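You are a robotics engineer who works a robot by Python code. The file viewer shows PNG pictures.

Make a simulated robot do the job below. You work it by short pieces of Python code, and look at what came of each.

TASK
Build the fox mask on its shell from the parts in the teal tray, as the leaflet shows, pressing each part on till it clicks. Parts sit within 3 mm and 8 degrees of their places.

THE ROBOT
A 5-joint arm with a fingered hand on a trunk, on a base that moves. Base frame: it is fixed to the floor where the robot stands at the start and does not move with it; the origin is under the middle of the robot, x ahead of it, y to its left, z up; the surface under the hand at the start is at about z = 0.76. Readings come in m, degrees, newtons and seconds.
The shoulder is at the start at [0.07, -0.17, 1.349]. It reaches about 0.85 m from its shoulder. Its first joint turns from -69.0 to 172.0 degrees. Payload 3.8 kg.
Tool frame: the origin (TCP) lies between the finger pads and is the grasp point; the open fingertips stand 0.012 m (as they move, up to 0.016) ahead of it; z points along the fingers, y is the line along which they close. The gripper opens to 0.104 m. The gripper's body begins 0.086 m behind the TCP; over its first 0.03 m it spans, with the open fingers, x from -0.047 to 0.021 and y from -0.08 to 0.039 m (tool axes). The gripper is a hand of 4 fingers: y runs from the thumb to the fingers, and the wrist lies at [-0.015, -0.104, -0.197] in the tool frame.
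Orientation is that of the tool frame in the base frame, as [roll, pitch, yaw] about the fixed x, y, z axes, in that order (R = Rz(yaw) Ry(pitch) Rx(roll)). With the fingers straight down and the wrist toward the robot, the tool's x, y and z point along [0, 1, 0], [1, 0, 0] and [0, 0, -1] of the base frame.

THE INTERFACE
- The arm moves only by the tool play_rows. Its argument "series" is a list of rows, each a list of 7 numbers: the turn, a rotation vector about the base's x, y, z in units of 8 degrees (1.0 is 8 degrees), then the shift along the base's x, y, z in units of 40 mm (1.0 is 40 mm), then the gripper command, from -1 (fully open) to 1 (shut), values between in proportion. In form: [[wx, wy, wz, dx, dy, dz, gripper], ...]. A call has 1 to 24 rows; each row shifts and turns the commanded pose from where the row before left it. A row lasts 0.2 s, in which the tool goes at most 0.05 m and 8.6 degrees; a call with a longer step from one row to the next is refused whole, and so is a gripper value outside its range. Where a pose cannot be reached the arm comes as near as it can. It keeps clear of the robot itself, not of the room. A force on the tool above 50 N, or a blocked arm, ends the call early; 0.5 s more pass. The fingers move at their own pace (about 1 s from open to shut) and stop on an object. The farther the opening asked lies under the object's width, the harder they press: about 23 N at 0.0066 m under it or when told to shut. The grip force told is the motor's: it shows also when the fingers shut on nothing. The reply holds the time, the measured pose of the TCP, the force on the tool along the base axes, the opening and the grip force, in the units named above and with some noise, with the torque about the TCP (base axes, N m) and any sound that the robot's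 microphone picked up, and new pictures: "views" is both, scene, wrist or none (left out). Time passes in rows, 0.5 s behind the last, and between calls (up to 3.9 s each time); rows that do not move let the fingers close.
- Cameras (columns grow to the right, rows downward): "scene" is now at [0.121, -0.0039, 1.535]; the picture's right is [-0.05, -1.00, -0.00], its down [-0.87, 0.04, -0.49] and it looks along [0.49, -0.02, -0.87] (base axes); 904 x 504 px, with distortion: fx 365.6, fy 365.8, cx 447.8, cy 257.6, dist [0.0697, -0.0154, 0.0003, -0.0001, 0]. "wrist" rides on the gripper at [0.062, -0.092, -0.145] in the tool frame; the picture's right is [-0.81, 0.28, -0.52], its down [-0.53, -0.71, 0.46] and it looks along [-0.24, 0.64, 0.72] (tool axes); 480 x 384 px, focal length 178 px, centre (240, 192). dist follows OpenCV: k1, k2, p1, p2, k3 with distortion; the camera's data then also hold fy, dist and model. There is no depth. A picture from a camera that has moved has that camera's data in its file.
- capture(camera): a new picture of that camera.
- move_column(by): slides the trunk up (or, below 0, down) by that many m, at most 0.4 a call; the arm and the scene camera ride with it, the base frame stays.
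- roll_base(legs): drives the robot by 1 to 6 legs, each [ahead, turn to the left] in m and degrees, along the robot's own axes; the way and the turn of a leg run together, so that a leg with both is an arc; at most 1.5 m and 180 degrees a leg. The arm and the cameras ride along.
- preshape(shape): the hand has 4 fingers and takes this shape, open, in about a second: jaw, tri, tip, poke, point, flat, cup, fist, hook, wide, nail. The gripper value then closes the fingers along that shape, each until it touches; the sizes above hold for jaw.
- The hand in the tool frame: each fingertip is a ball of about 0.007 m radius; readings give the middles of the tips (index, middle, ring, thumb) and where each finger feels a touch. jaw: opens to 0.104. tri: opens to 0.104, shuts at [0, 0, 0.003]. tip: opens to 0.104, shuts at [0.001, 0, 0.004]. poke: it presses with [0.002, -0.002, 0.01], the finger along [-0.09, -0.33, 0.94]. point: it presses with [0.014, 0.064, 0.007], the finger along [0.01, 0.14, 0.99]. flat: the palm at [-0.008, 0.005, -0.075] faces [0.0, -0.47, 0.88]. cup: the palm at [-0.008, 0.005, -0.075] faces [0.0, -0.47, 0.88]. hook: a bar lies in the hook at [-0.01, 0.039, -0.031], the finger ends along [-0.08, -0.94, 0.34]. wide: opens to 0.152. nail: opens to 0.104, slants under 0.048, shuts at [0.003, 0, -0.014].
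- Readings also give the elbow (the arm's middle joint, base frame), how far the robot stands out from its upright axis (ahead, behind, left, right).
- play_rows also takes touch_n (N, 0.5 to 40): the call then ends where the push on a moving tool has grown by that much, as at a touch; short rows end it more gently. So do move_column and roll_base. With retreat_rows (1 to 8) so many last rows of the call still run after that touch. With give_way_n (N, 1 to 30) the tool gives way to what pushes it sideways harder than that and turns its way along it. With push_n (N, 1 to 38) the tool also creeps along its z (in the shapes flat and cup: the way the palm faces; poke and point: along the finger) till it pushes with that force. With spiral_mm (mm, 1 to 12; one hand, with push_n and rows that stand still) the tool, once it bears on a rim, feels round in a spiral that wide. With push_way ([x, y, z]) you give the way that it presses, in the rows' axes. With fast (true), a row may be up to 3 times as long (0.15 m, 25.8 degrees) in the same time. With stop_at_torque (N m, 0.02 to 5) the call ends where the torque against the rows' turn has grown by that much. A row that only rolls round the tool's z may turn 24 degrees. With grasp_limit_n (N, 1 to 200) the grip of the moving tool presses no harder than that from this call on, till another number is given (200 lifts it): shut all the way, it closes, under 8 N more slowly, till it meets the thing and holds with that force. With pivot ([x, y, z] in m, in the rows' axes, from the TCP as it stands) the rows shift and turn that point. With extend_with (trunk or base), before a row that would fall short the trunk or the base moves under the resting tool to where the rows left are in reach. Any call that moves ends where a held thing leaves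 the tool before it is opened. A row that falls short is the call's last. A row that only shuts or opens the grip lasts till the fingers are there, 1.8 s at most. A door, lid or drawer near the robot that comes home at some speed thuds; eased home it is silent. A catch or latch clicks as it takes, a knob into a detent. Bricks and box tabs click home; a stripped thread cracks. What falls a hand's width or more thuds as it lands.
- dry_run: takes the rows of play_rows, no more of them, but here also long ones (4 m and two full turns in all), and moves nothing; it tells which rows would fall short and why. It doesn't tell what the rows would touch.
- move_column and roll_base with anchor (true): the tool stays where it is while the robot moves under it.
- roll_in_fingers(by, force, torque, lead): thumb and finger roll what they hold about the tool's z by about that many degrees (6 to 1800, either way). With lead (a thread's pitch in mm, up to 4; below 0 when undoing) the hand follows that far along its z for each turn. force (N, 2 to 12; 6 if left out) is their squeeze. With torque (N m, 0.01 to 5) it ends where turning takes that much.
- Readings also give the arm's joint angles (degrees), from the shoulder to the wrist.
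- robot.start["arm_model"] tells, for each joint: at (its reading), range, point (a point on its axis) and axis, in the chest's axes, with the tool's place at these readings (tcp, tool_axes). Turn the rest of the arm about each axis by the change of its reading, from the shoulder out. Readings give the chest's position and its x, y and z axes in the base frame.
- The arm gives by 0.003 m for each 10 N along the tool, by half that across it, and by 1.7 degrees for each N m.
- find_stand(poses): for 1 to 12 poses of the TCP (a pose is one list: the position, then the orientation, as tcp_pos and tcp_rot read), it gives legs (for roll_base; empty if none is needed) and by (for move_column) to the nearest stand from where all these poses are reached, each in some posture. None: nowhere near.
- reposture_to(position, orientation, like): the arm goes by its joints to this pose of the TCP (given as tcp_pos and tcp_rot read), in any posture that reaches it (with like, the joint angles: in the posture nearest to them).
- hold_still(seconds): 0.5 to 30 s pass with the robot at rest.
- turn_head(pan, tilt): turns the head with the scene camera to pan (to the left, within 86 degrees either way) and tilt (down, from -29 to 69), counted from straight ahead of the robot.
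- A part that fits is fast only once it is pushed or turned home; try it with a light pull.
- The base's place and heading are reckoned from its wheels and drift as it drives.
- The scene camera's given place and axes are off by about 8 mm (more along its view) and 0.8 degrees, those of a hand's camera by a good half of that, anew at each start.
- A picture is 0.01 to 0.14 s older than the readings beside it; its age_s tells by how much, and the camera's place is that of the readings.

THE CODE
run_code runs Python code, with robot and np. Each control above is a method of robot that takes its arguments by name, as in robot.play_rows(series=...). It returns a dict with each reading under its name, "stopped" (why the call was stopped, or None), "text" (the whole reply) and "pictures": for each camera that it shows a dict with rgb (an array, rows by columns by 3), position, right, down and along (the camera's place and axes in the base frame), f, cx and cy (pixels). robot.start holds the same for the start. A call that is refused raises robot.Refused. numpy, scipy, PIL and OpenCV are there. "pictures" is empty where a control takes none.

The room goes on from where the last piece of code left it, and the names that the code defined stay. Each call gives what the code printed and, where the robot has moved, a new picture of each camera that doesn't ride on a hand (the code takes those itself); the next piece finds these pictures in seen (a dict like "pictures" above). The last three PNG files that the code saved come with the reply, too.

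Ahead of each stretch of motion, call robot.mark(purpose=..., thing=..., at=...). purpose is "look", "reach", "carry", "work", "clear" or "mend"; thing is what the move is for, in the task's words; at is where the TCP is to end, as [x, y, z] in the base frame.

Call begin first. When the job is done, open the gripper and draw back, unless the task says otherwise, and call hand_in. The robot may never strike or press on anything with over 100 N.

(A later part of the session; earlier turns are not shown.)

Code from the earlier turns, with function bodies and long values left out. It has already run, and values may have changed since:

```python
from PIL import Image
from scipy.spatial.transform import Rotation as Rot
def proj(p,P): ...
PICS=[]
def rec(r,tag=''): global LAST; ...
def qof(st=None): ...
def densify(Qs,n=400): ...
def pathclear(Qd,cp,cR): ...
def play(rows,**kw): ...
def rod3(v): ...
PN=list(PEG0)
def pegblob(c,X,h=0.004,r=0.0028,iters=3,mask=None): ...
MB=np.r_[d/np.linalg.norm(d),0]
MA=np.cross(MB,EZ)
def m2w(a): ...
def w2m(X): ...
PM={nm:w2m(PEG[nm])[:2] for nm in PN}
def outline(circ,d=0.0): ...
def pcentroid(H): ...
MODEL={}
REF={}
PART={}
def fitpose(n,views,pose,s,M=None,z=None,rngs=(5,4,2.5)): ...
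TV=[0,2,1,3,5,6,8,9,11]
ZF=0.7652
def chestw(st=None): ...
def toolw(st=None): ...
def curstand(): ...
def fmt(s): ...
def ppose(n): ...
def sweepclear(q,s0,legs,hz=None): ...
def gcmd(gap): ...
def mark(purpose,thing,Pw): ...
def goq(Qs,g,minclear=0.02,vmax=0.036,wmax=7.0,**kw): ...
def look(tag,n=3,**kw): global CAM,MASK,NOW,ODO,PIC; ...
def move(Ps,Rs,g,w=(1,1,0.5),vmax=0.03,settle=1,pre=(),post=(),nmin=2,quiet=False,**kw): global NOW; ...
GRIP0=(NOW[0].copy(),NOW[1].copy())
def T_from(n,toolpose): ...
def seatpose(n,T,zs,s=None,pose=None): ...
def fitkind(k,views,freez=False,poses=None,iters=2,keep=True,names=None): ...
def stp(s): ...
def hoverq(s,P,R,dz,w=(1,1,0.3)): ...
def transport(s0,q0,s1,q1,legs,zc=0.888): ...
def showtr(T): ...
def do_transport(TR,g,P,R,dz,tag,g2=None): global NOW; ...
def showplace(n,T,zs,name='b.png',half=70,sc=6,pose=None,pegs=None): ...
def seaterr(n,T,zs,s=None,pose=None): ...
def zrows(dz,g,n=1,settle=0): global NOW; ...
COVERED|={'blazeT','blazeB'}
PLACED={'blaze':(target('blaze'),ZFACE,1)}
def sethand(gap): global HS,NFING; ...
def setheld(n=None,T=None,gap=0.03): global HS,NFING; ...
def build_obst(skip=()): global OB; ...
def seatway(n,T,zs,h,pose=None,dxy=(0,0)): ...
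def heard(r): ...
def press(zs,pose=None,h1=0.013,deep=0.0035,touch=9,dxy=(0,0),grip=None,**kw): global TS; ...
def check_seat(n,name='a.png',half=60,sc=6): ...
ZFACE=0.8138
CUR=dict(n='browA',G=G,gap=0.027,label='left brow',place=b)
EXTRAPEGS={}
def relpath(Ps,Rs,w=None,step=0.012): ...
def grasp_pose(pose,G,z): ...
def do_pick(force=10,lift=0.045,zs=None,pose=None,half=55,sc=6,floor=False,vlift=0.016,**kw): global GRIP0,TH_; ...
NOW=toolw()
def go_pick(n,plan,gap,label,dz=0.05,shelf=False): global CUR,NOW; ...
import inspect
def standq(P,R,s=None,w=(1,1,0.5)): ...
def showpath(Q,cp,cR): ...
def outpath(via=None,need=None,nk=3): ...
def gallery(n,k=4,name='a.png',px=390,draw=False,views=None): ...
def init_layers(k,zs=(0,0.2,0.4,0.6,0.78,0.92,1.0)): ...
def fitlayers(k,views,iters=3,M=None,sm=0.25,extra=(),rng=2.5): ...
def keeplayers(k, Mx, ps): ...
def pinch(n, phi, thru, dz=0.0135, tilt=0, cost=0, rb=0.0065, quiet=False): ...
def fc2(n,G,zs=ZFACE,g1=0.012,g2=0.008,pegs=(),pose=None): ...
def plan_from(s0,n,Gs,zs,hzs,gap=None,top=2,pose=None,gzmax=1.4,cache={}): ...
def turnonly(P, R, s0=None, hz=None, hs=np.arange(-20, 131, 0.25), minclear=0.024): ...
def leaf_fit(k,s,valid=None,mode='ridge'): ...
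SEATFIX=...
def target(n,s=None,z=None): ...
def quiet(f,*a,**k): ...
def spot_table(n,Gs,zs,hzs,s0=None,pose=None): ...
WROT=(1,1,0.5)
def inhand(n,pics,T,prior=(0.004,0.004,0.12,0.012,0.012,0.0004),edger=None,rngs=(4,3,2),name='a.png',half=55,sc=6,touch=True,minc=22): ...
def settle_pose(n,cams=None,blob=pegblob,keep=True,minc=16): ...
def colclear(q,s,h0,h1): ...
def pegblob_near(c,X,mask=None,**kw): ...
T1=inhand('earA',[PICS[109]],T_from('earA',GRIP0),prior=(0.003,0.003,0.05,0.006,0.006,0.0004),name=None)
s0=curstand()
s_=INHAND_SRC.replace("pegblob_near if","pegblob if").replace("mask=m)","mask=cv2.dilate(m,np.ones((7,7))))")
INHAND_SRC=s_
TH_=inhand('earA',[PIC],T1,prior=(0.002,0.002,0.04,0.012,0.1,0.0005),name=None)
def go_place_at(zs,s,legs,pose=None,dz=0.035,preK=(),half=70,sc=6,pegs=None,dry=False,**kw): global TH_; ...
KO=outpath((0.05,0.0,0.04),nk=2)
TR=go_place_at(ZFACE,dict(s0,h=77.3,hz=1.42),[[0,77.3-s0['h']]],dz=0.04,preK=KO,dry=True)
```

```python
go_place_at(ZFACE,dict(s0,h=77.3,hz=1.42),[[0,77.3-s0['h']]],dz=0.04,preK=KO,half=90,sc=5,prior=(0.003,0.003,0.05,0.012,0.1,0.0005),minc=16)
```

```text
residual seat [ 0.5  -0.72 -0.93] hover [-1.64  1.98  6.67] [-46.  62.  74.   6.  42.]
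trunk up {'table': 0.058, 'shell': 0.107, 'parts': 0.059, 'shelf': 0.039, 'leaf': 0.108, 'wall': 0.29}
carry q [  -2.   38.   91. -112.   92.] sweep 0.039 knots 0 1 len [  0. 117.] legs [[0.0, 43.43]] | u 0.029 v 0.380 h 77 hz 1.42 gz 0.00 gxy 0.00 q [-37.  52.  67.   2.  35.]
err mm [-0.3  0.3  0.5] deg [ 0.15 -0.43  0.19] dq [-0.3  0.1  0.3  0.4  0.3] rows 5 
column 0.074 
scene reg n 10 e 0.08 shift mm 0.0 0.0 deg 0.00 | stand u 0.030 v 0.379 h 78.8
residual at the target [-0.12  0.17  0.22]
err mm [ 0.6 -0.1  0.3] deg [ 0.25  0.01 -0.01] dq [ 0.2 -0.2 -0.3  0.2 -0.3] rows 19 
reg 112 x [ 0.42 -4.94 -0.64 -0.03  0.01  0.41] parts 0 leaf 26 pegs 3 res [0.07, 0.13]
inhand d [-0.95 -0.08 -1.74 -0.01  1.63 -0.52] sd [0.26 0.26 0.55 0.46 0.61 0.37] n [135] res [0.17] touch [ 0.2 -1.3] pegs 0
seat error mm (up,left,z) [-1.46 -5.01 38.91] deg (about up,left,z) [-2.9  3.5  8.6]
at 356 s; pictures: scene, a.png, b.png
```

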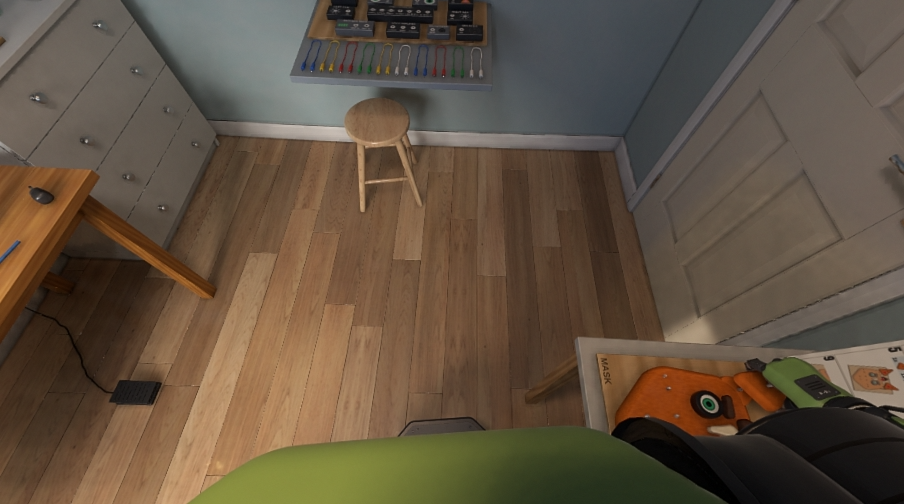

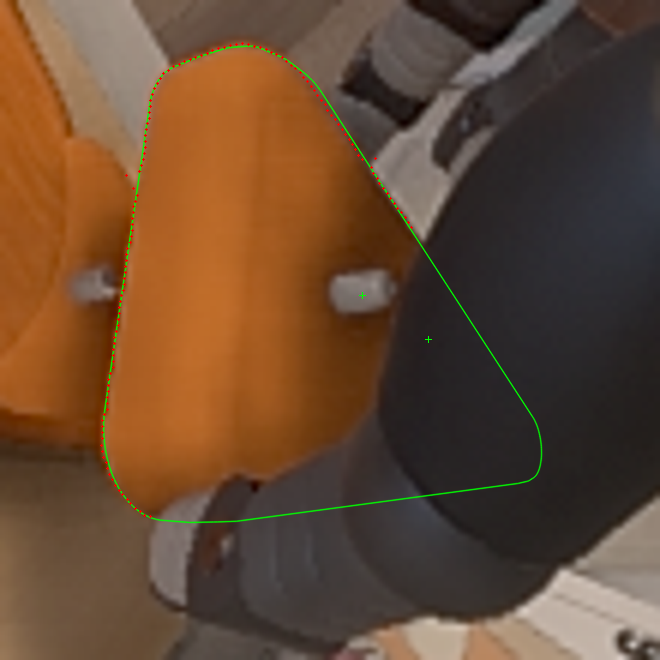

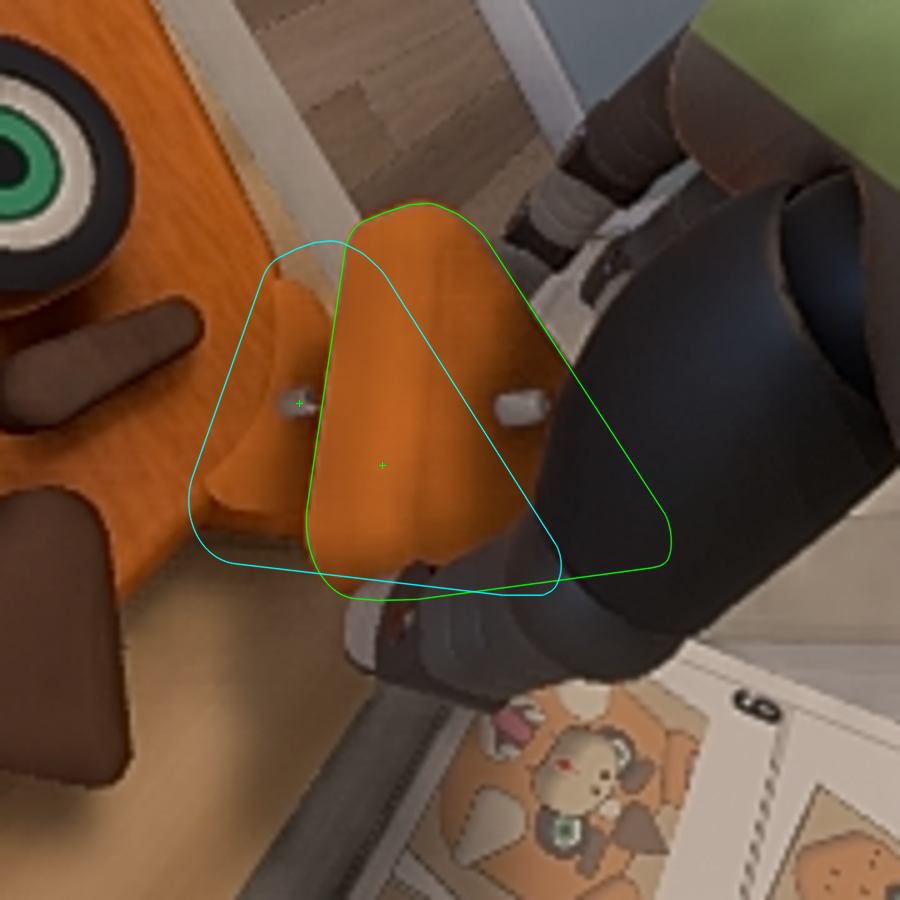

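```python
def seatres(zs,pose=None,hs=(0.013,0.007,0),w=(1,1,0.5)):
    for h in hs:
        P,R=seatway(CUR['n'],TH_,zs,h,pose); Qs,e,cp,cR=relpath([P],[R],w); print('h',h,'residual (up,left,z)',np.round([e@MA,e@MB,e[2]],1),np.degrees(Qs[-1]).round())
seatres(ZFACE); look('earA_over2',5,parts=False); seaterr('earA',TH_,ZFACE)
```

```text
h 0.013 residual (up,left,z) [-1.   0.7  1.2] [-40.  55.  69.   4.  36.]
h 0.007 residual (up,left,z) [-0.6  0.4  0.7] [-39.  54.  67.   4.  35.]
h 0 residual (up,left,z) [-0.1  0.1  0.1] [-37.  52.  66.   5.  33.]
reg 113 x [-0.01 -0.   -0.01 -0.02  0.01  0.4 ] parts 0 leaf 26 pegs 3 res [0.07, 0.13]
seat error mm (up,left,z) [-1.47 -5.01 38.9 ] deg (about up,left,z) [-2.9  3.5  8.6]
at 356 s; pictures: none, as the robot has not moved
```

```python
sn=press(ZFACE,name='b.png',half=70,sc=6,minc=16); print(sn)
```

```text
move res [ 0.11 -0.16 -0.22] reading-plan mm [-0.5  1.3  1.3] F [0.1, -0.8, 7.4] gap 0.064 12.0 |  {'touch': [[-0.0002, 0.0341, 0.0053], None, None, [0.0008, -0.0336, 0.0038]], "joints allow a turn about the tool's z of": [0.0, 0.0], 'heard': 'snap'}
reg 114 x [ 0.73 -0.09  0.05 -0.    0.05  0.12] parts 0 leaf 23 pegs 2 res [0.07, 0.09]
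inhand d [1.46 0.54 0.9  0.47 1.87 0.22] sd [0.31 0.27 0.71 0.56 0.59 0.39] n [115] res [0.16] touch [-1.  -1.6] pegs 0
seat error mm (up,left,z) [-0.1   0.56 -1.78] deg (about up,left,z) [0.1 1.7 0.8]
True
at 359 s; pictures: scene, b.png
```

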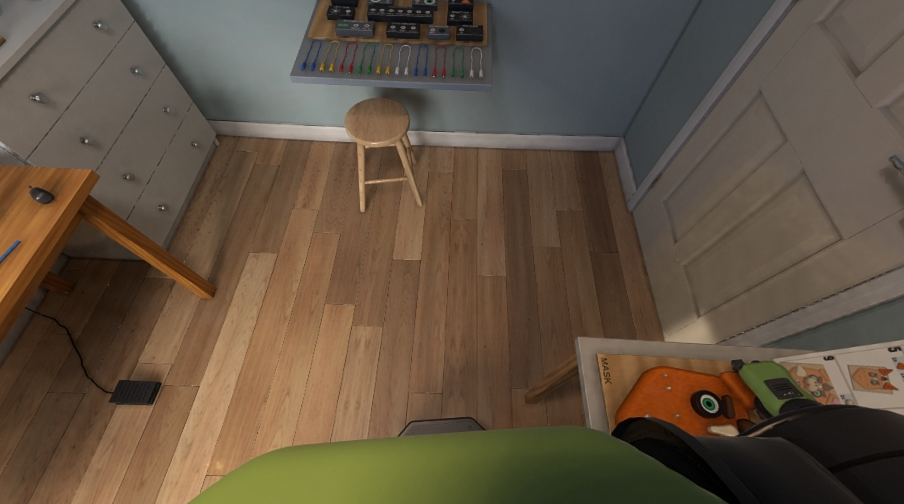

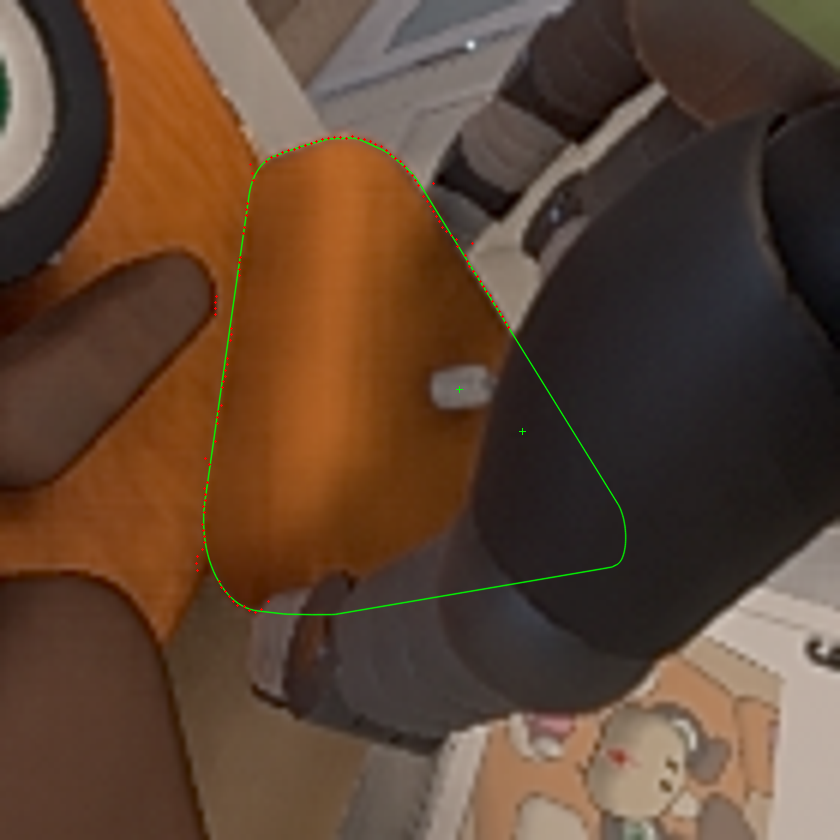

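```python
def pull(want=2.0,k0=2800):
    # unload and begin to pull in one go, then top up by the stiffness just measured
    f0=LAST.get('mean force',LAST['ft_force'])[2]; dz=(max(f0,0)+want)/k0+0.0003
    r=play(zrows(dz,1.0,2,3)); f1=r['mean force'][2]; k=np.clip((f0-f1)/dz,1200,3000); print('pull %.1f mm F'%(dz*1e3),r['mean force'],'k %.0f'%k,heard(r))
    for it in range(2):
        if f1<-want+0.7 or 'pop' in heard(r): break
        dz=min((f1+want)/k+0.0002,0.0028); r=play(zrows(dz,1.0,1,3)); f1=r['mean force'][2]; print('pull %.1f mm F'%(dz*1e3),r['mean force'],heard(r))
    return f1<-want+0.8 and 'pop' not in heard(r)
def release(zs,pegs,gap=None,up=0.06,pose=None,half=60,sc=6,w=(1,1,0.3)):
    global NOW
    n=CUR['n']; gap=gap or LAST['finger_gap']+0.011; NOW=(np.r_[NOW[0][:2],toolw()[0][2]],NOW[1]); mark('clear',CUR['label'],NOW[0]+[0,0,up])
    r=play([[0]*6+[gcmd(gap)]]); print('open',r['finger_gap'],r['ft_force'],r.get('touch'),heard(r))
    COVERED.update(pegs); PLACED[n]=(pose or target(n),zs,PART[n]['s']); build_obst(); sethand(gap)
    r=move([NOW[0]+[0,0,up]],[NOW[1]],gcmd(gap),vmax=0.02,settle=0,w=w); print('heard:',heard(r)); look(n+'_done',4,parts=False); check_seat(n,half=half,sc=sc)
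ok=pull(2.0); print(ok)
if ok: release(ZFACE,{'earL1','earL2'},gap=0.077,up=0.05,half=85,sc=5,w=(1,1,0.6)); settle_pose('earA')
```

```text
pull 3.7 mm F [0.7, -0.4, -0.03] k 2032 
pull 1.2 mm F [1.39, -0.25, -2.92] 
True
open 0.0784 [0.6, 0.8, -0.5] None 
move res [-5.09  4.49  1.42] reading-plan mm [2.7 2.4 0.8] F [-0.3, -0.3, 0.2] gap 0.0784 0.0 |  {"joints allow a turn about the tool's z of": [0.0, 0.0]}
heard: 
reg 115 x [-1.09 -0.48  0.01 -0.03  0.05 -0.43] parts 0 leaf 24 pegs 3 res [0.05, 0.11]
earA seated off by (up,left) mm [-2.25 -0.93] deg -0.2 edges 172
earA vs REF (up,outward) mm [-0.54  0.03] turn (left version) 1.06 edges [171] pegs [[0.19, -0.16], [-0.94, -0.02]]
at 364 s; pictures: scene, a.png
```

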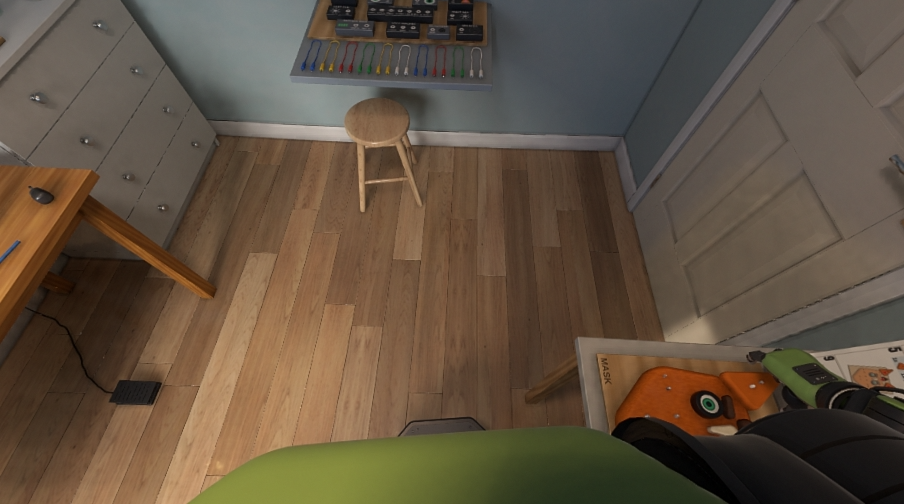

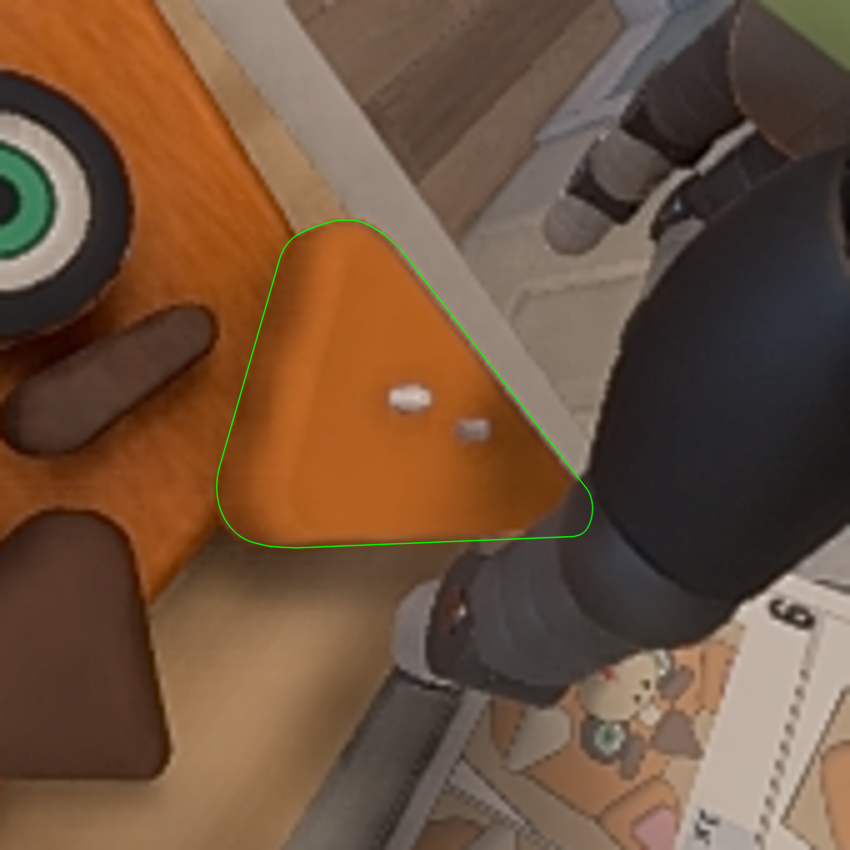

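```python
print(np.mean(list(fitkind('pink',TV,keep=False,iters=1)[3].values())))
Mx,ps=fitlayers('pink',TV,M=init_layers('pink',(0,0.3,0.55,0.72,0.87,0.96,1.0))); keeplayers('pink',Mx,ps); print((MODEL['pink']['c']*1e3+np.r_[REF['pink']*1e3,0]).round(1))
xs=[leaf_fit('pink',s) for s in(1,-1)]; xe=[leaf_fit('ear',1),leaf_fit('ear',-1,lambda p:~((p[:,0]>0.1)&(p[:,1]<-0.093)))]
print('pink centroid',(pcentroid(outline(MODEL['pink']['c']))+REF['pink'])*1e3,{k:(w2m(v)[:2]*1e3).round(1).tolist() for k,v in EXTRAPEGS.items()})
Image.fromarray(np.vstack([gallery(n,name=None,draw=True) for n in('pinkA','pinkB')])).save('a.png')
```

```text
0.2727133440156015
pink h 14.9 err 0.272 21 {'pinkA': [0.08, -0.0, -0.15], 'pinkB': [0.09, -0.01, -0.7]}
  z 0.0 [[31.5, 11.5, 5.3], [-22.5, 6.6, 7.0], [-10.4, -19.1, 6.2]]
  z 4.5 [[33.4, 12.7, 4.2], [-22.2, 6.7, 7.2], [-11.0, -19.1, 6.3]]
  z 8.2 [[33.9, 12.9, 3.9], [-22.2, 6.8, 7.3], [-10.9, -19.0, 6.3]]
  z 10.7 [[33.7, 12.9, 4.1], [-22.9, 6.9, 7.0], [-10.5, -19.0, 6.5]]
  z 13.0 [[32.6, 12.8, 3.6], [-23.0, 7.2, 5.7], [-9.3, -18.3, 6.5]]
  z 14.3 [[31.9, 11.7, 2.0], [-22.9, 7.4, 5.1], [-9.0, -17.3, 6.5]]
  z 14.9 [[31.7, 11.2, 1.2], [-22.9, 7.1, 4.6], [-8.9, -16.5, 6.3]]
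gauge [-0.27 -0.25] 0.49 [0.43 0.75]
[[127.1  98.    4.5]
 [ 71.2  91.6   7.2]
 [ 83.5  66.5   7. ]]
pink 1 shift up,left -0.11 0.60  turn 0.15  line offset 0.44  n 176/176  sd 0.66
pink -1 shift up,left -0.13 1.55  turn 0.54  line offset -0.03  n 167/176  sd 0.64
ear 1 shift up,left -0.82 0.40  turn 0.02  line offset -1.21  n 303/303  sd 0.42
ear -1 shift up,left -0.34 0.64  turn -0.28  line offset -0.99  n 195/221  sd 0.48
pink centroid [93.7239 85.4532] {'earB0': [83.3, -81.1], 'earB1': [102.2, -89.2], 'earA0': [83.2, 81.0], 'earA1': [102.1, 89.1]}
at 364 s; pictures: a.png
```

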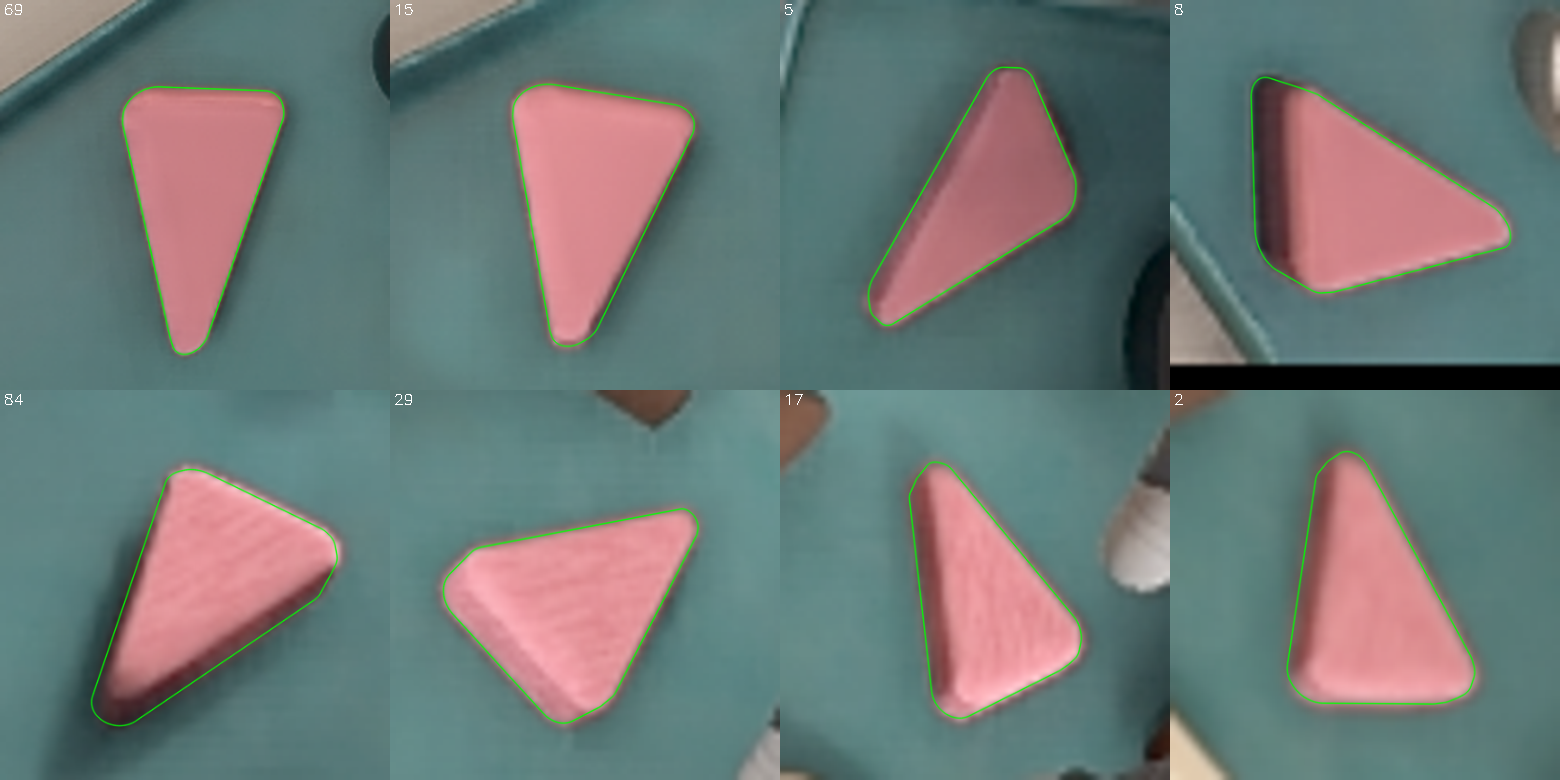

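```python
SEATFIX['pink']=(-0.0003,-0.0003,0.4); ZEAR=ZFACE+0.0201; cpk=MODEL['pink']['c']; s0=curstand(); build_obst(); print(fmt(dict(s0,gz=0,gxy=0)))
GL=[pinch('pinkB',ph,p,dz=0.014,tilt=t) for ph,p,t in((-52,cpk[1,:2]+[0.0005,0],0),(-52,cpk[1,:2]+[0.0005,0],8),(-90,cpk[2,:2]+[0.0005,0],0),(-90,cpk[2,:2]+[0.0005,0],10))]
GR=[pinch('pinkA',ph,p,dz=0.014,tilt=t) for ph,p,t in((52,cpk[1,:2]+[0.0005,0],0),(52,cpk[1,:2]+[0.0005,0],-8),(90,cpk[2,:2]+[0.0005,0],-15))]
CUR_SUPPORT=['earA','earB']; PG_=tuple(EXTRAPEGS)
for G in GL: fc2('pinkB',G,ZEAR,pegs=PG_)
for G in GR: fc2('pinkA',G,ZEAR,pegs=PG_)
HZ=[1.3,round(s0['hz'],3)]
P1_=plan_from(s0,'pinkB',GL,ZEAR,HZ,top=2); P2_=plan_from(s0,'pinkA',GR,ZEAR,HZ,top=2)
spot_table('pinkB',GL,ZEAR,(1.3,1.36,1.42)); spot_table('pinkA',GR,ZEAR,(1.3,1.36,1.42))
```

```text
u 0.028 v 0.381 h 78 hz 1.42 gz 0.00 gxy 0.00 q [-51.  67.  78.  -0.  50.]
pinkB phi -52 width 41.6 contact angles [-1.  0.] centroid off the line 13.6
pinkB phi -52 width 41.6 contact angles [-1.  0.] centroid off the line 13.6
pinkB phi -90 width 40.2 contact angles [ 4. -4.] centroid off the line 9.7
pinkB phi -90 width 40.2 contact angles [ 4. -4.] centroid off the line 9.7
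pinkA phi 52 width 41.6 contact angles [ 0. -0.] centroid off the line -13.6
pinkA phi 52 width 41.6 contact angles [ 0. -0.] centroid off the line -13.6
pinkA phi 90 width 40.2 contact angles [-4.  4.] centroid off the line -9.7
    pinkB -52 0 pick 41.3 cheekB 5  place 40.6 browA 1
    pinkB -52 8 pick 43.0 cheekB 5  place 40.5 browA 1
    pinkB -90 0 pick 40.8 cheekB 5  place 29.2 tri 0
    pinkB -90 10 pick 37.8 cheekB 8  place 29.2 tri 0
    pinkA 52 0 pick -5.4 rim 2  place 41.2 browB 1
    pinkA 52 -8 pick -5.6 rim 2  place 41.1 browB 1
    pinkA 90 -15 pick 10.1 rim 5  place 29.5 tri 0
pinkB 1.08 phi -52 tilt 0 
   pick  u 0.010 v 0.342 h 13 hz 1.42 gz 0.27 gxy 0.95 q [-27.  42.  67. -26.  82.] [[-0.05, -65.19]] 
   place u 0.050 v 0.398 h 64 hz 1.42 gz 0.92 gxy 1.33 q [  9.  31.  63. -95. 122.] [[0.07, 51.0]]
pinkB 1.2 phi -52 tilt 8 
   pick  u -0.030 v 0.303 h 19 hz 1.42 gz 0.03 gxy 1.03 q [-28.  43.  62. -18.  93.] [[-0.01, -29.99], [-0.09, -29.2]] 
   place u 0.010 v 0.373 h 67 hz 1.42 gz 1.10 gxy 1.38 q [ 10.  35.  57. -86. 127.] [[0.08, 48.0]]
   no place pinkA 52 0
   no place pinkA 90 -15
pinkA 0.62 phi 52 tilt -8 
   pick  u 0.030 v 0.326 h 64 hz 1.42 gz 0.86 gxy 1.53 q [-36.  22.  95. -91. 137.] [[-0.06, -14.19]] 
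   place u 0.030 v 0.323 h 67 hz 1.42 gz 0.37 gxy 1.30 q [-42.  55.  85. -26.  75.] [[-0.0, 3.0]]
pinkB -52 0
    pick  hz 1.30 h 9 gz 1.2 cl 41 q4 -34 | hz 1.36 h 12 gz 0.2 cl 41 q4 -28 | hz 1.42 h 13 gz 0.1 cl 41 q4 -20
    place hz 1.36 h 62 gz 0.8 cl 48 q4 -103 | hz 1.42 h 65 gz 1.0 cl 48 q4 -91
pinkB -52 8
    pick  hz 1.30 h 5 gz 1.4 cl 40 q4 -25 | hz 1.36 h 10 gz 0.6 cl 40 q4 -18 | hz 1.42 h 13 gz 0.4 cl 40 q4 -8
    place hz 1.36 h 63 gz 0.9 cl 47 q4 -101 | hz 1.42 h 66 gz 1.0 cl 47 q4 -89
pinkB -90 0
    pick  hz 1.30 h -8 gz 1.0 cl 40 q4 -77 | hz 1.36 h -2 gz 1.1 cl 40 q4 -65 | hz 1.42 h 8 gz 1.0 cl 40 q4 -52
    place hz 1.36 h 58 gz 1.0 cl 50 q4 -104
pinkB -90 10
    pick  hz 1.30 h -12 gz 0.9 cl 39 q4 -67 | hz 1.36 h -2 gz 0.9 cl 39 q4 -55
    place hz 1.36 h 60 gz 0.7 cl 49 q4 -108 | hz 1.42 h 65 gz 2.1 cl 49 q4 -90
pinkA 52 0
    pick  hz 1.30 h 57 gz 1.3 cl 40 q4 -99 | hz 1.36 h 68 gz 0.9 cl 40 q4 -86 | hz 1.42 h 78 gz 0.6 cl 40 q4 -73
    place hz 1.36 h 55 gz 2.6 cl 49 q4 -18 | hz 1.42 h 62 gz 1.2 cl 49 q4 -11
pinkA 52 -8
    pick  hz 1.30 h 48 gz 1.3 cl 40 q4 -108 | hz 1.36 h 55 gz 1.1 cl 40 q4 -97 | hz 1.42 h 62 gz 0.9 cl 40 q4 -85
    place hz 1.36 h 56 gz 1.5 cl 48 q4 -30 | hz 1.42 h 60 gz 0.5 cl 48 q4 -23
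pinkA 90 -15
    pick  
    place hz 1.36 h 55 gz 3.8 cl 48 q4 -2 | hz 1.42 h 63 gz 2.0 cl 48 q4 6
at 364 s; pictures: none, as the robot has not moved
```

```python
GR=[pinch('pinkA',ph,p,dz=0.014,tilt=t) for ph,p,t in((88,cpk[2,:2]+[0.0005,0],-16),(85,cpk[2,:2],-15),(85,cpk[2,:2],-18),(-26,cpk[0,:2],0),(-26,cpk[0,:2],8))]
for G in GR: fc2('pinkA',G,ZEAR,pegs=PG_,g1=0.01)
P2_=plan_from(s0,'pinkA',GR,ZEAR,[1.36,round(s0['hz'],3),1.46],top=5,gzmax=1.6)
spot_table('pinkA',GR,ZEAR,(1.3,1.36,1.42,1.46))
```

```text
pinkA phi 88 width 40.1 contact angles [-2.  2.] centroid off the line -10.4
pinkA phi 85 width 40.1 contact angles [ 1. -1.] centroid off the line -11.8
pinkA phi 85 width 40.1 contact angles [ 1. -1.] centroid off the line -11.8
pinkA phi -26 width 64.7 contact angles [-0.  0.] centroid off the line -3.4
pinkA phi -26 width 64.7 contact angles [-0.  0.] centroid off the line -3.4
    pinkA 88 -16 pick 8.9 rim 5  place 29.8 tri 0
    pinkA 85 -15 pick 7.0 rim 5  place 30.0 tri 0
    pinkA 85 -18 pick 6.2 rim 5  place 29.8 tri 3
    pinkA -26 0 pick 10.2 rim 5  place 17.4 browB 1
    pinkA -26 8 pick 8.5 rim 5  place 17.4 browB 1
pinkA 0.91 phi 85 tilt -18 
   pick  u 0.050 v 0.253 h 88 hz 1.42 gz 0.82 gxy 1.51 q [-44.  22.  95. -86. 127.] [[-0.13, 9.81]] 
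   place u 0.050 v 0.246 h 73 hz 1.42 gz 0.86 gxy 1.47 q [-40.  54.  81. -13.  46.] [[-0.01, -15.0]]
pinkA 1.17 phi 85 tilt -15 
   pick  u 0.050 v 0.249 h 91 hz 1.42 gz 0.77 gxy 1.51 q [-47.  22.  95. -83. 132.] [[-0.07, 0.01], [-0.07, 12.8]] 
   place u 0.050 v 0.239 h 79 hz 1.46 gz 0.87 gxy 1.35 q [-37.  49.  67.  -3.  47.] [[-0.01, -12.0]]
pinkA 1.25 phi 88 tilt -16 
   pick  u 0.050 v 0.250 h 94 hz 1.42 gz 0.74 gxy 1.50 q [-49.  22.  95. -81. 132.] [[-0.08, 0.01], [-0.06, 15.8]] 
   place u 0.050 v 0.240 h 79 hz 1.46 gz 0.95 gxy 1.37 q [-37.  49.  66.  -1.  44.] [[-0.01, -15.0]]
pinkA 1.34 phi -26 tilt 8 
   pick  u 0.010 v 0.683 h 1 hz 1.42 gz 0.98 gxy 1.10 q [ -6.  27.  69. -89. 146.] [[0.31, -8.99], [-0.01, -68.2]] 
   place u 0.010 v 0.684 h 4 hz 1.42 gz 0.52 gxy 1.06 q [  6.  24.  73. -50.  55.] [[0.0, 3.0]]
pinkA 1.47 phi -26 tilt 0 
   pick  u -0.010 v 0.743 h -5 hz 1.42 gz 1.14 gxy 1.16 q [ 10.  28.  47. -84. 129.] [[0.37, -2.99], [-0.01, -80.2]] 
   place u -0.010 v 0.742 h 4 hz 1.42 gz 0.61 gxy 1.01 q [ 11.  28.  64. -50.  49.] [[-0.0, 9.0]]
pinkA 88 -16
    pick  hz 1.46 h 129 gz 0.0 cl 40 q4 -40
    place hz 1.36 h 54 gz 3.4 cl 48 q4 -5 | hz 1.42 h 62 gz 1.8 cl 48 q4 2 | hz 1.46 h 67 gz 1.4 cl 48 q4 9
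pinkA 85 -15
    pick  hz 1.46 h 122 gz 0.1 cl 40 q4 -44
    place hz 1.30 h 47 gz 14.0 cl 50 q4 -12 | hz 1.36 h 54 gz 3.2 cl 49 q4 -7 | hz 1.42 h 62 gz 1.7 cl 48 q4 0 | hz 1.46 h 67 gz 1.4 cl 48 q4 7
pinkA 85 -18
    pick  hz 1.46 h 109 gz 0.2 cl 39 q4 -54
    place hz 1.30 h 47 gz 9.4 cl 49 q4 -16 | hz 1.36 h 54 gz 2.6 cl 48 q4 -11 | hz 1.42 h 60 gz 1.5 cl 48 q4 -4 | hz 1.46 h 64 gz 1.2 cl 48 q4 3
pinkA -26 0
    pick  hz 1.42 h 20 gz 0.3 cl 40 q4 -109 | hz 1.46 h 22 gz 0.3 cl 40 q4 -100
    place hz 1.30 h 42 gz 1.0 cl 49 q4 -98 | hz 1.36 h 46 gz 1.1 cl 49 q4 -88 | hz 1.42 h 52 gz 1.1 cl 49 q4 -77 | hz 1.46 h 56 gz 1.1 cl 49 q4 -69
pinkA -26 8
    pick  
    place hz 1.30 h 40 gz 1.1 cl 48 q4 -91 | hz 1.36 h 45 gz 1.1 cl 48 q4 -81 | hz 1.42 h 52 gz 1.1 cl 48 q4 -70 | hz 1.46 h 58 gz 1.1 cl 48 q4 -62
at 364 s; pictures: none, as the robot has not moved
```

```python
CUR_SUPPORT=[]; WROT=(1,1,0.5); c_,G,a,b,l1,l2=P2_[0]
sethand(0.051); build_obst(); P,R=grasp_pose(ppose('pinkA'),G,ZF); TR=transport(s0,qof(),a,hoverq(a,P,R,0.045)[0],l1); showtr(TR)
if TR['A']: showpath(list(densify([qof()]+TR['A'],9)),*chestw())
print(sweepclear(TR['qc'],s0,l1))
if TR['B']: showpath(list(densify([TR['qc']]+TR['B'],9)),*stp(a))
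```

```text
carry q [-50.  25. 106. -91. 128.] sweep 0.033 knots 6 0 len [115.   0.] legs [[-0.13, 9.81]] | u 0.050 v 0.253 h 88 hz 1.42 gz 0.82 gxy 1.51 q [-44.  22.  95. -86. 127.]
    [0.603 0.666 0.88 ] lean 20 {'shell': 43, 'parts': 24}
    [0.599 0.639 0.89 ] lean 27 {'shell': 48, 'parts': 29}
    [0.584 0.622 0.898] lean 32 {'parts': 35}
    [0.569 0.595 0.904] lean 35 {'parts': 46}
    [0.546 0.557 0.91 ] lean 35 {}
    [0.511 0.514 0.912] lean 31 {}
    [0.47  0.462 0.902] lean 25 {}
    [0.424 0.429 0.876] lean 19 {}
    [0.391 0.398 0.824] lean 18 {'table': 33, 'shell': 40, 'parts': 49}
    [0.391 0.398 0.824] lean 18 {'table': 33, 'shell': 40, 'parts': 49}
{'table': 0.033, 'shell': 0.04, 'parts': 0.034, 'shelf': 0.241, 'leaf': 0.274, 'wall': 0.486}
at 364 s; pictures: none, as the robot has not moved
```

```python
go_pick('pinkA',P2_[0],0.051,'right pink inner ear',dz=0.045)
```

```text
carry q [-50.  25. 106. -91. 128.] sweep 0.033 knots 6 0 len [115.   0.] legs [[-0.13, 9.81]] | u 0.050 v 0.253 h 88 hz 1.42 gz 0.82 gxy 1.51 q [-44.  22.  95. -86. 127.]
err mm [ 0.2 -0.8  0.7] deg [ 0.08  0.03 -0.25] dq [-0.1 -0.   0.2 -0.1  0.3] rows 22 
scene reg n 12 e 0.07 shift mm 0.7 0.3 deg -0.17 | stand u 0.052 v 0.257 h 87.9
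residual at the target [ 0.01  0.15 -0.36]
reg 117 x [ 2.16 -0.77 -0.04  0.04  0.07  0.2 ] parts 5 leaf 13 pegs 1 res [0.17, 0.06, 0.11]
pose in this picture vs model mm,deg [0.03 0.04 0.45] err 0.12 92
at 370 s; pictures: scene, a.png
```

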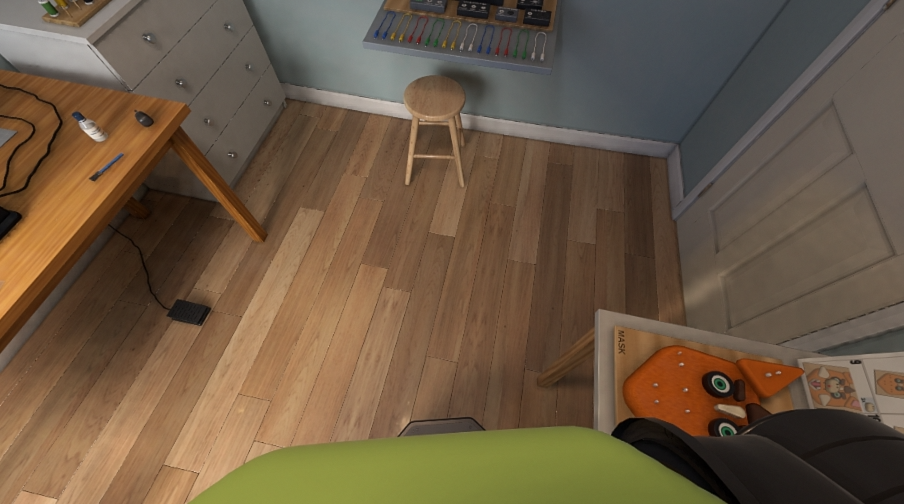

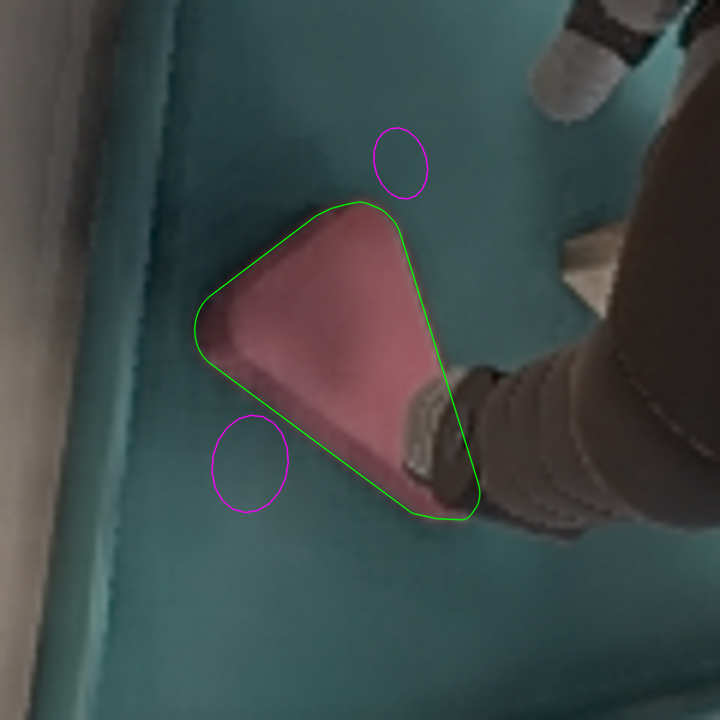

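```python
Mx,ps=quiet(fitlayers,'pink',[i for i in TV if i!=84]); keeplayers('pink',Mx,ps); cpk=MODEL['pink']['c']; print(Mx['h'],(cpk*1e3+np.r_[REF['pink']*1e3,0]).round(1))
CUR['G']=pinch('pinkA',85,cpk[2,:2],dz=0.0135,tilt=-18)
x,e,E=fitpose('pinkA',[PIC['id']],ppose('pinkA'),-1,rngs=(3,2.5)); PART['pinkA'].update(x=x[0],y=x[1],th=x[2])
do_pick(8,lift=0.04,zs=ZEAR,vlift=0.01,half=60,sc=5,prior=(0.004,0.004,0.12,0.012,0.02,0.0004))
```

```text
gauge [-0.24 -0.36] -0.39 [0.39 0.75]
0.015025203392933801 [[127.5  98.1   4.1]
 [ 71.2  91.7   7.1]
 [ 83.5  66.6   7.1]]
pinkA phi 85 width 40.1 contact angles [ 1. -1.] centroid off the line -11.6
move res [ 0.02  0.35 -0.86] reading-plan mm [-1.  -2.5 -1.7] F [-1.0, -0.4, 0.2] gap 0.0506 0.0 |  {"joints allow a turn about the tool's z of": [0.0, 0.0]}
grip 0.036 8.3 [0.3, -0.1, 0.2] [[0.0004, 0.018, 0.0032], None, None, [0.0005, -0.0207, 0.0032]] 
reg 118 x [-0.4   0.64  0.13 -0.01 -0.01  0.32] parts 2 leaf 2 pegs 0 res [0.25, 0.16]
tool above floor mm [12.8 11.9 13.5]
move res [-0.03 -0.46  3.07] reading-plan mm [-0.1  0.3  0.6] F [0.9, 0.3, 0.7] gap 0.0345 8.4 |  {'touch': [[0.0007, 0.019, 0.0044], None, None, [0.0011, -0.0216, 0.0034]], "joints allow a turn about the tool's z of": [0.0, 0.0]}
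reg 119 x [ 0.14 -0.08 -0.16  0.06  0.04 -0.05] parts 3 leaf 11 pegs 1 res [0.22, 0.05, 0.11]
inhand d [-0.33 -1.65  1.56  0.14 -0.22 -0.21] sd [0.25 0.27 0.62 0.6  0.84 0.33] n [57, 80] res [0.13, 0.12] touch [ 0.9 -0.6] pegs 0
part in tool mm [-5.9 -6.  15.5]
at 376 s; pictures: scene, a.png
```

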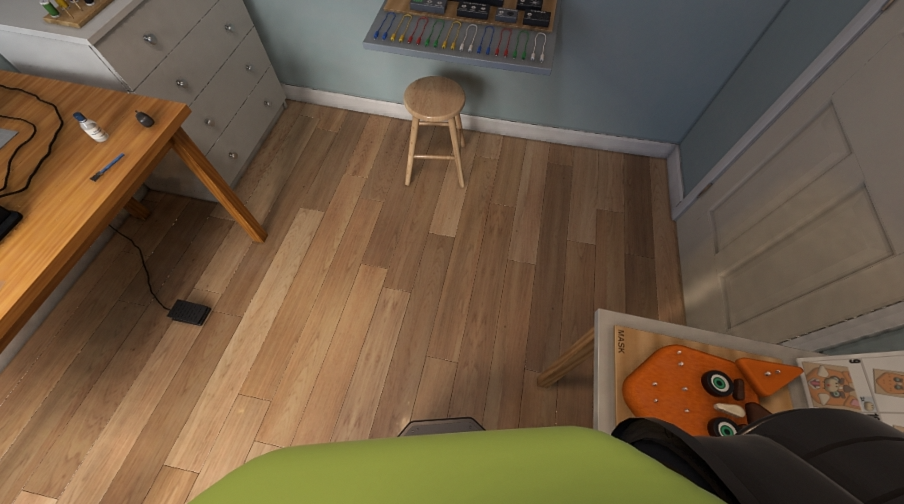

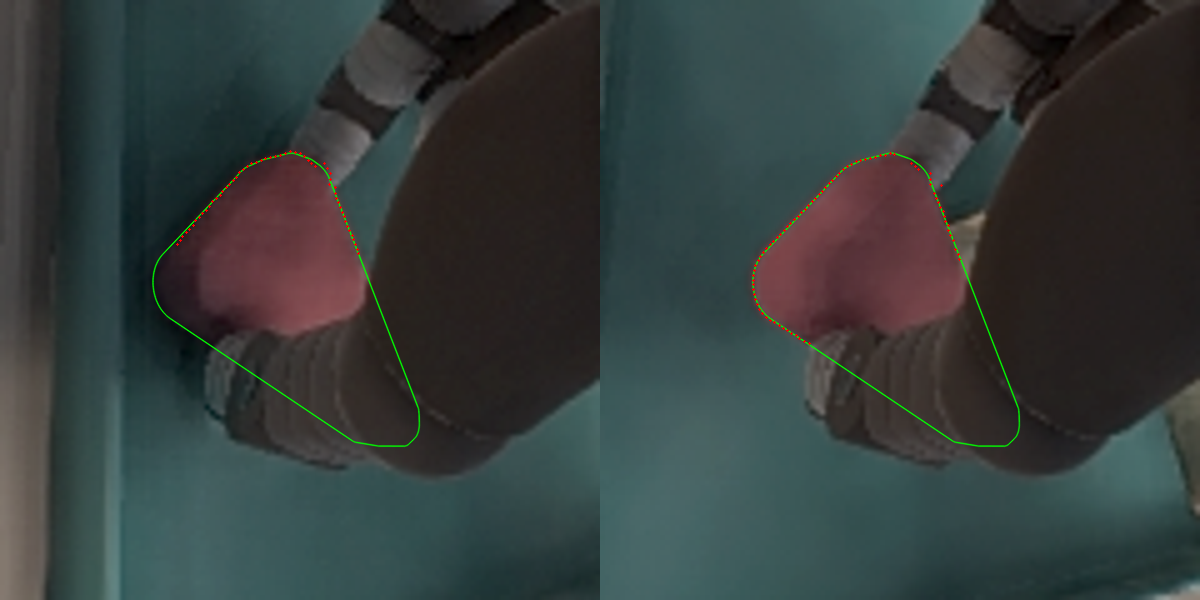

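```python
def pegX(nm): return EXTRAPEGS[nm] if nm in EXTRAPEGS else m2w(np.r_[PM[nm],0.8181])
PN=list(PN)+[k for k in EXTRAPEGS if k not in PN]
TH_=inhand('pinkA',[PIC],TH_,prior=(0.002,0.002,0.04,0.012,0.02,0.0004),name=None)
setheld('pinkA',TH_,LAST['finger_gap']); build_obst(); s0=curstand(); SS_=turnonly(*seatpose('pinkA',TH_,ZEAR))
TR=go_place_at(ZEAR,SS_[0],[[0,SS_[0]['h']-s0['h']]],dz=0.035,dry=True)
if TR['A']: showpath(list(densify([qof()]+TR['A'],17)),*chestw())
print(TR['sw'])
if TR['B']: showpath(list(densify([TR['qc']]+TR['B'],17)),*stp(TR['s1']))
```

```text
inhand d [ 0.05  0.04 -0.13  0.11  0.04 -0.19] sd [0.24 0.25 0.49 0.59 0.8  0.32] n [79] res [0.09] touch [ 1.3 -0.1] pegs 0
turn only: u 0.055 v 0.255 h 72 hz 1.42 gz 0.71 gxy 0.00 q [-39.  54.  82. -16.  46.] clear 0.046
residual seat [ 0.09 -0.13 -0.07] hover [-1.66  1.5  -1.66] [-47.  63.  90. -22.  59.]
carry q [-48.  65.  91. -22.  61.] sweep 0.032 knots 6 1 len [82.  2.] legs [[0.0, -15.56]] | u 0.055 v 0.255 h 72 hz 1.42 gz 0.00 gxy 0.00 q [-39.  53.  82. -16.  46.]
first leg {'table': 0.026, 'shell': 0.046, 'parts': 0.037, 'shelf': 0.185, 'leaf': 0.187, 'wall': 0.364}
    [0.405 0.331 0.819] lean 18 {'table': 26}
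    [0.427 0.368 0.859] lean 18 {}
    [0.457 0.405 0.877] lean 20 {}
    [0.474 0.456 0.886] lean 21 {'shell': 49}
    [0.493 0.498 0.888] lean 22 {'shell': 50, 'parts': 42}
    [0.506 0.54  0.886] lean 22 {'shell': 48, 'parts': 40}
    [0.515 0.577 0.884] lean 21 {'shell': 47, 'parts': 39}
    [0.52  0.612 0.884] lean 19 {'shell': 46, 'parts': 38}
    [0.522 0.65  0.888] lean 18 {'parts': 37}
    [0.522 0.65  0.888] lean 18 {'parts': 37}
0.032
    [0.611 0.51  0.888] lean 18 {'parts': 32}
    [0.611 0.51  0.887] lean 18 {'parts': 32}
    [0.611 0.51  0.886] lean 18 {'shell': 50, 'parts': 31}
    [0.611 0.51  0.886] lean 18 {'shell': 49, 'parts': 30}
    [0.611 0.51  0.885] lean 18 {'shell': 48, 'parts': 29}
    [0.611 0.51  0.884] lean 18 {'shell': 48, 'parts': 29}
    [0.611 0.51  0.883] lean 18 {'shell': 47, 'parts': 28}
    [0.611 0.51  0.883] lean 18 {'shell': 46, 'parts': 27}
    [0.611 0.51  0.882] lean 18 {'shell': 45, 'parts': 26}
    [0.611 0.51  0.882] lean 18 {'shell': 45, 'parts': 26}
at 376 s; pictures: none, as the robot has not moved
```

```python
go_place_at(ZEAR,SS_[0],[[0,SS_[0]['h']-s0['h']]],dz=0.035,prior=(0.002,0.002,0.04,0.012,0.03,0.0004)); seatres(ZEAR)
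```

```text
residual seat [ 0.09 -0.13 -0.07] hover [-1.66  1.5  -1.66] [-47.  63.  90. -22.  59.]
carry q [-48.  65.  91. -22.  61.] sweep 0.032 knots 6 1 len [82.  2.] legs [[0.0, -15.56]] | u 0.055 v 0.255 h 72 hz 1.42 gz 0.00 gxy 0.00 q [-39.  53.  82. -16.  46.]
first leg {'table': 0.026, 'shell': 0.046, 'parts': 0.037, 'shelf': 0.185, 'leaf': 0.187, 'wall': 0.364}
err mm [ 1.6 -0.2  1.9] deg [0.09 0.32 0.03] dq [-0.5  0.6 -0.2  0.6  1. ] rows 18 
scene reg n 53 e 0.08 shift mm -2.1 0.3 deg 0.15 | stand u 0.053 v 0.256 h 72.3
residual at the target [ 0.06 -0.09 -0.04]
err mm [-1.1 -0.4 -0.8] deg [-0.05 -0.14  0.06] dq [ 0.1 -0.3  0.2 -0.3 -0.4] rows 2 
reg 121 x [-0.32  0.98 -0.02 -0.03 -0.   -0.32] parts 0 leaf 24 pegs 9 res [0.05, 0.1]
inhand d [ 0.26  0.11 -0.42 -0.2  -0.27 -0.48] sd [0.25 0.27 0.52 0.62 0.95 0.33] n [85] res [0.15] touch [ 1.2 -1.2] pegs 0
seat error mm (up,left,z) [-1.29 -1.15 34.42] deg (about up,left,z) [-2.5  0.6 -2.3]
h 0.013 residual (up,left,z) [-0.6  0.4  0.2] [-42.  57.  84. -16.  51.]
h 0.007 residual (up,left,z) [-0.3  0.2  0.1] [-41.  56.  83. -16.  49.]
h 0 residual (up,left,z) [ 0.1 -0.  -0. ] [-39.  54.  82. -15.  47.]
at 382 s; pictures: scene, a.png, b.png
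```

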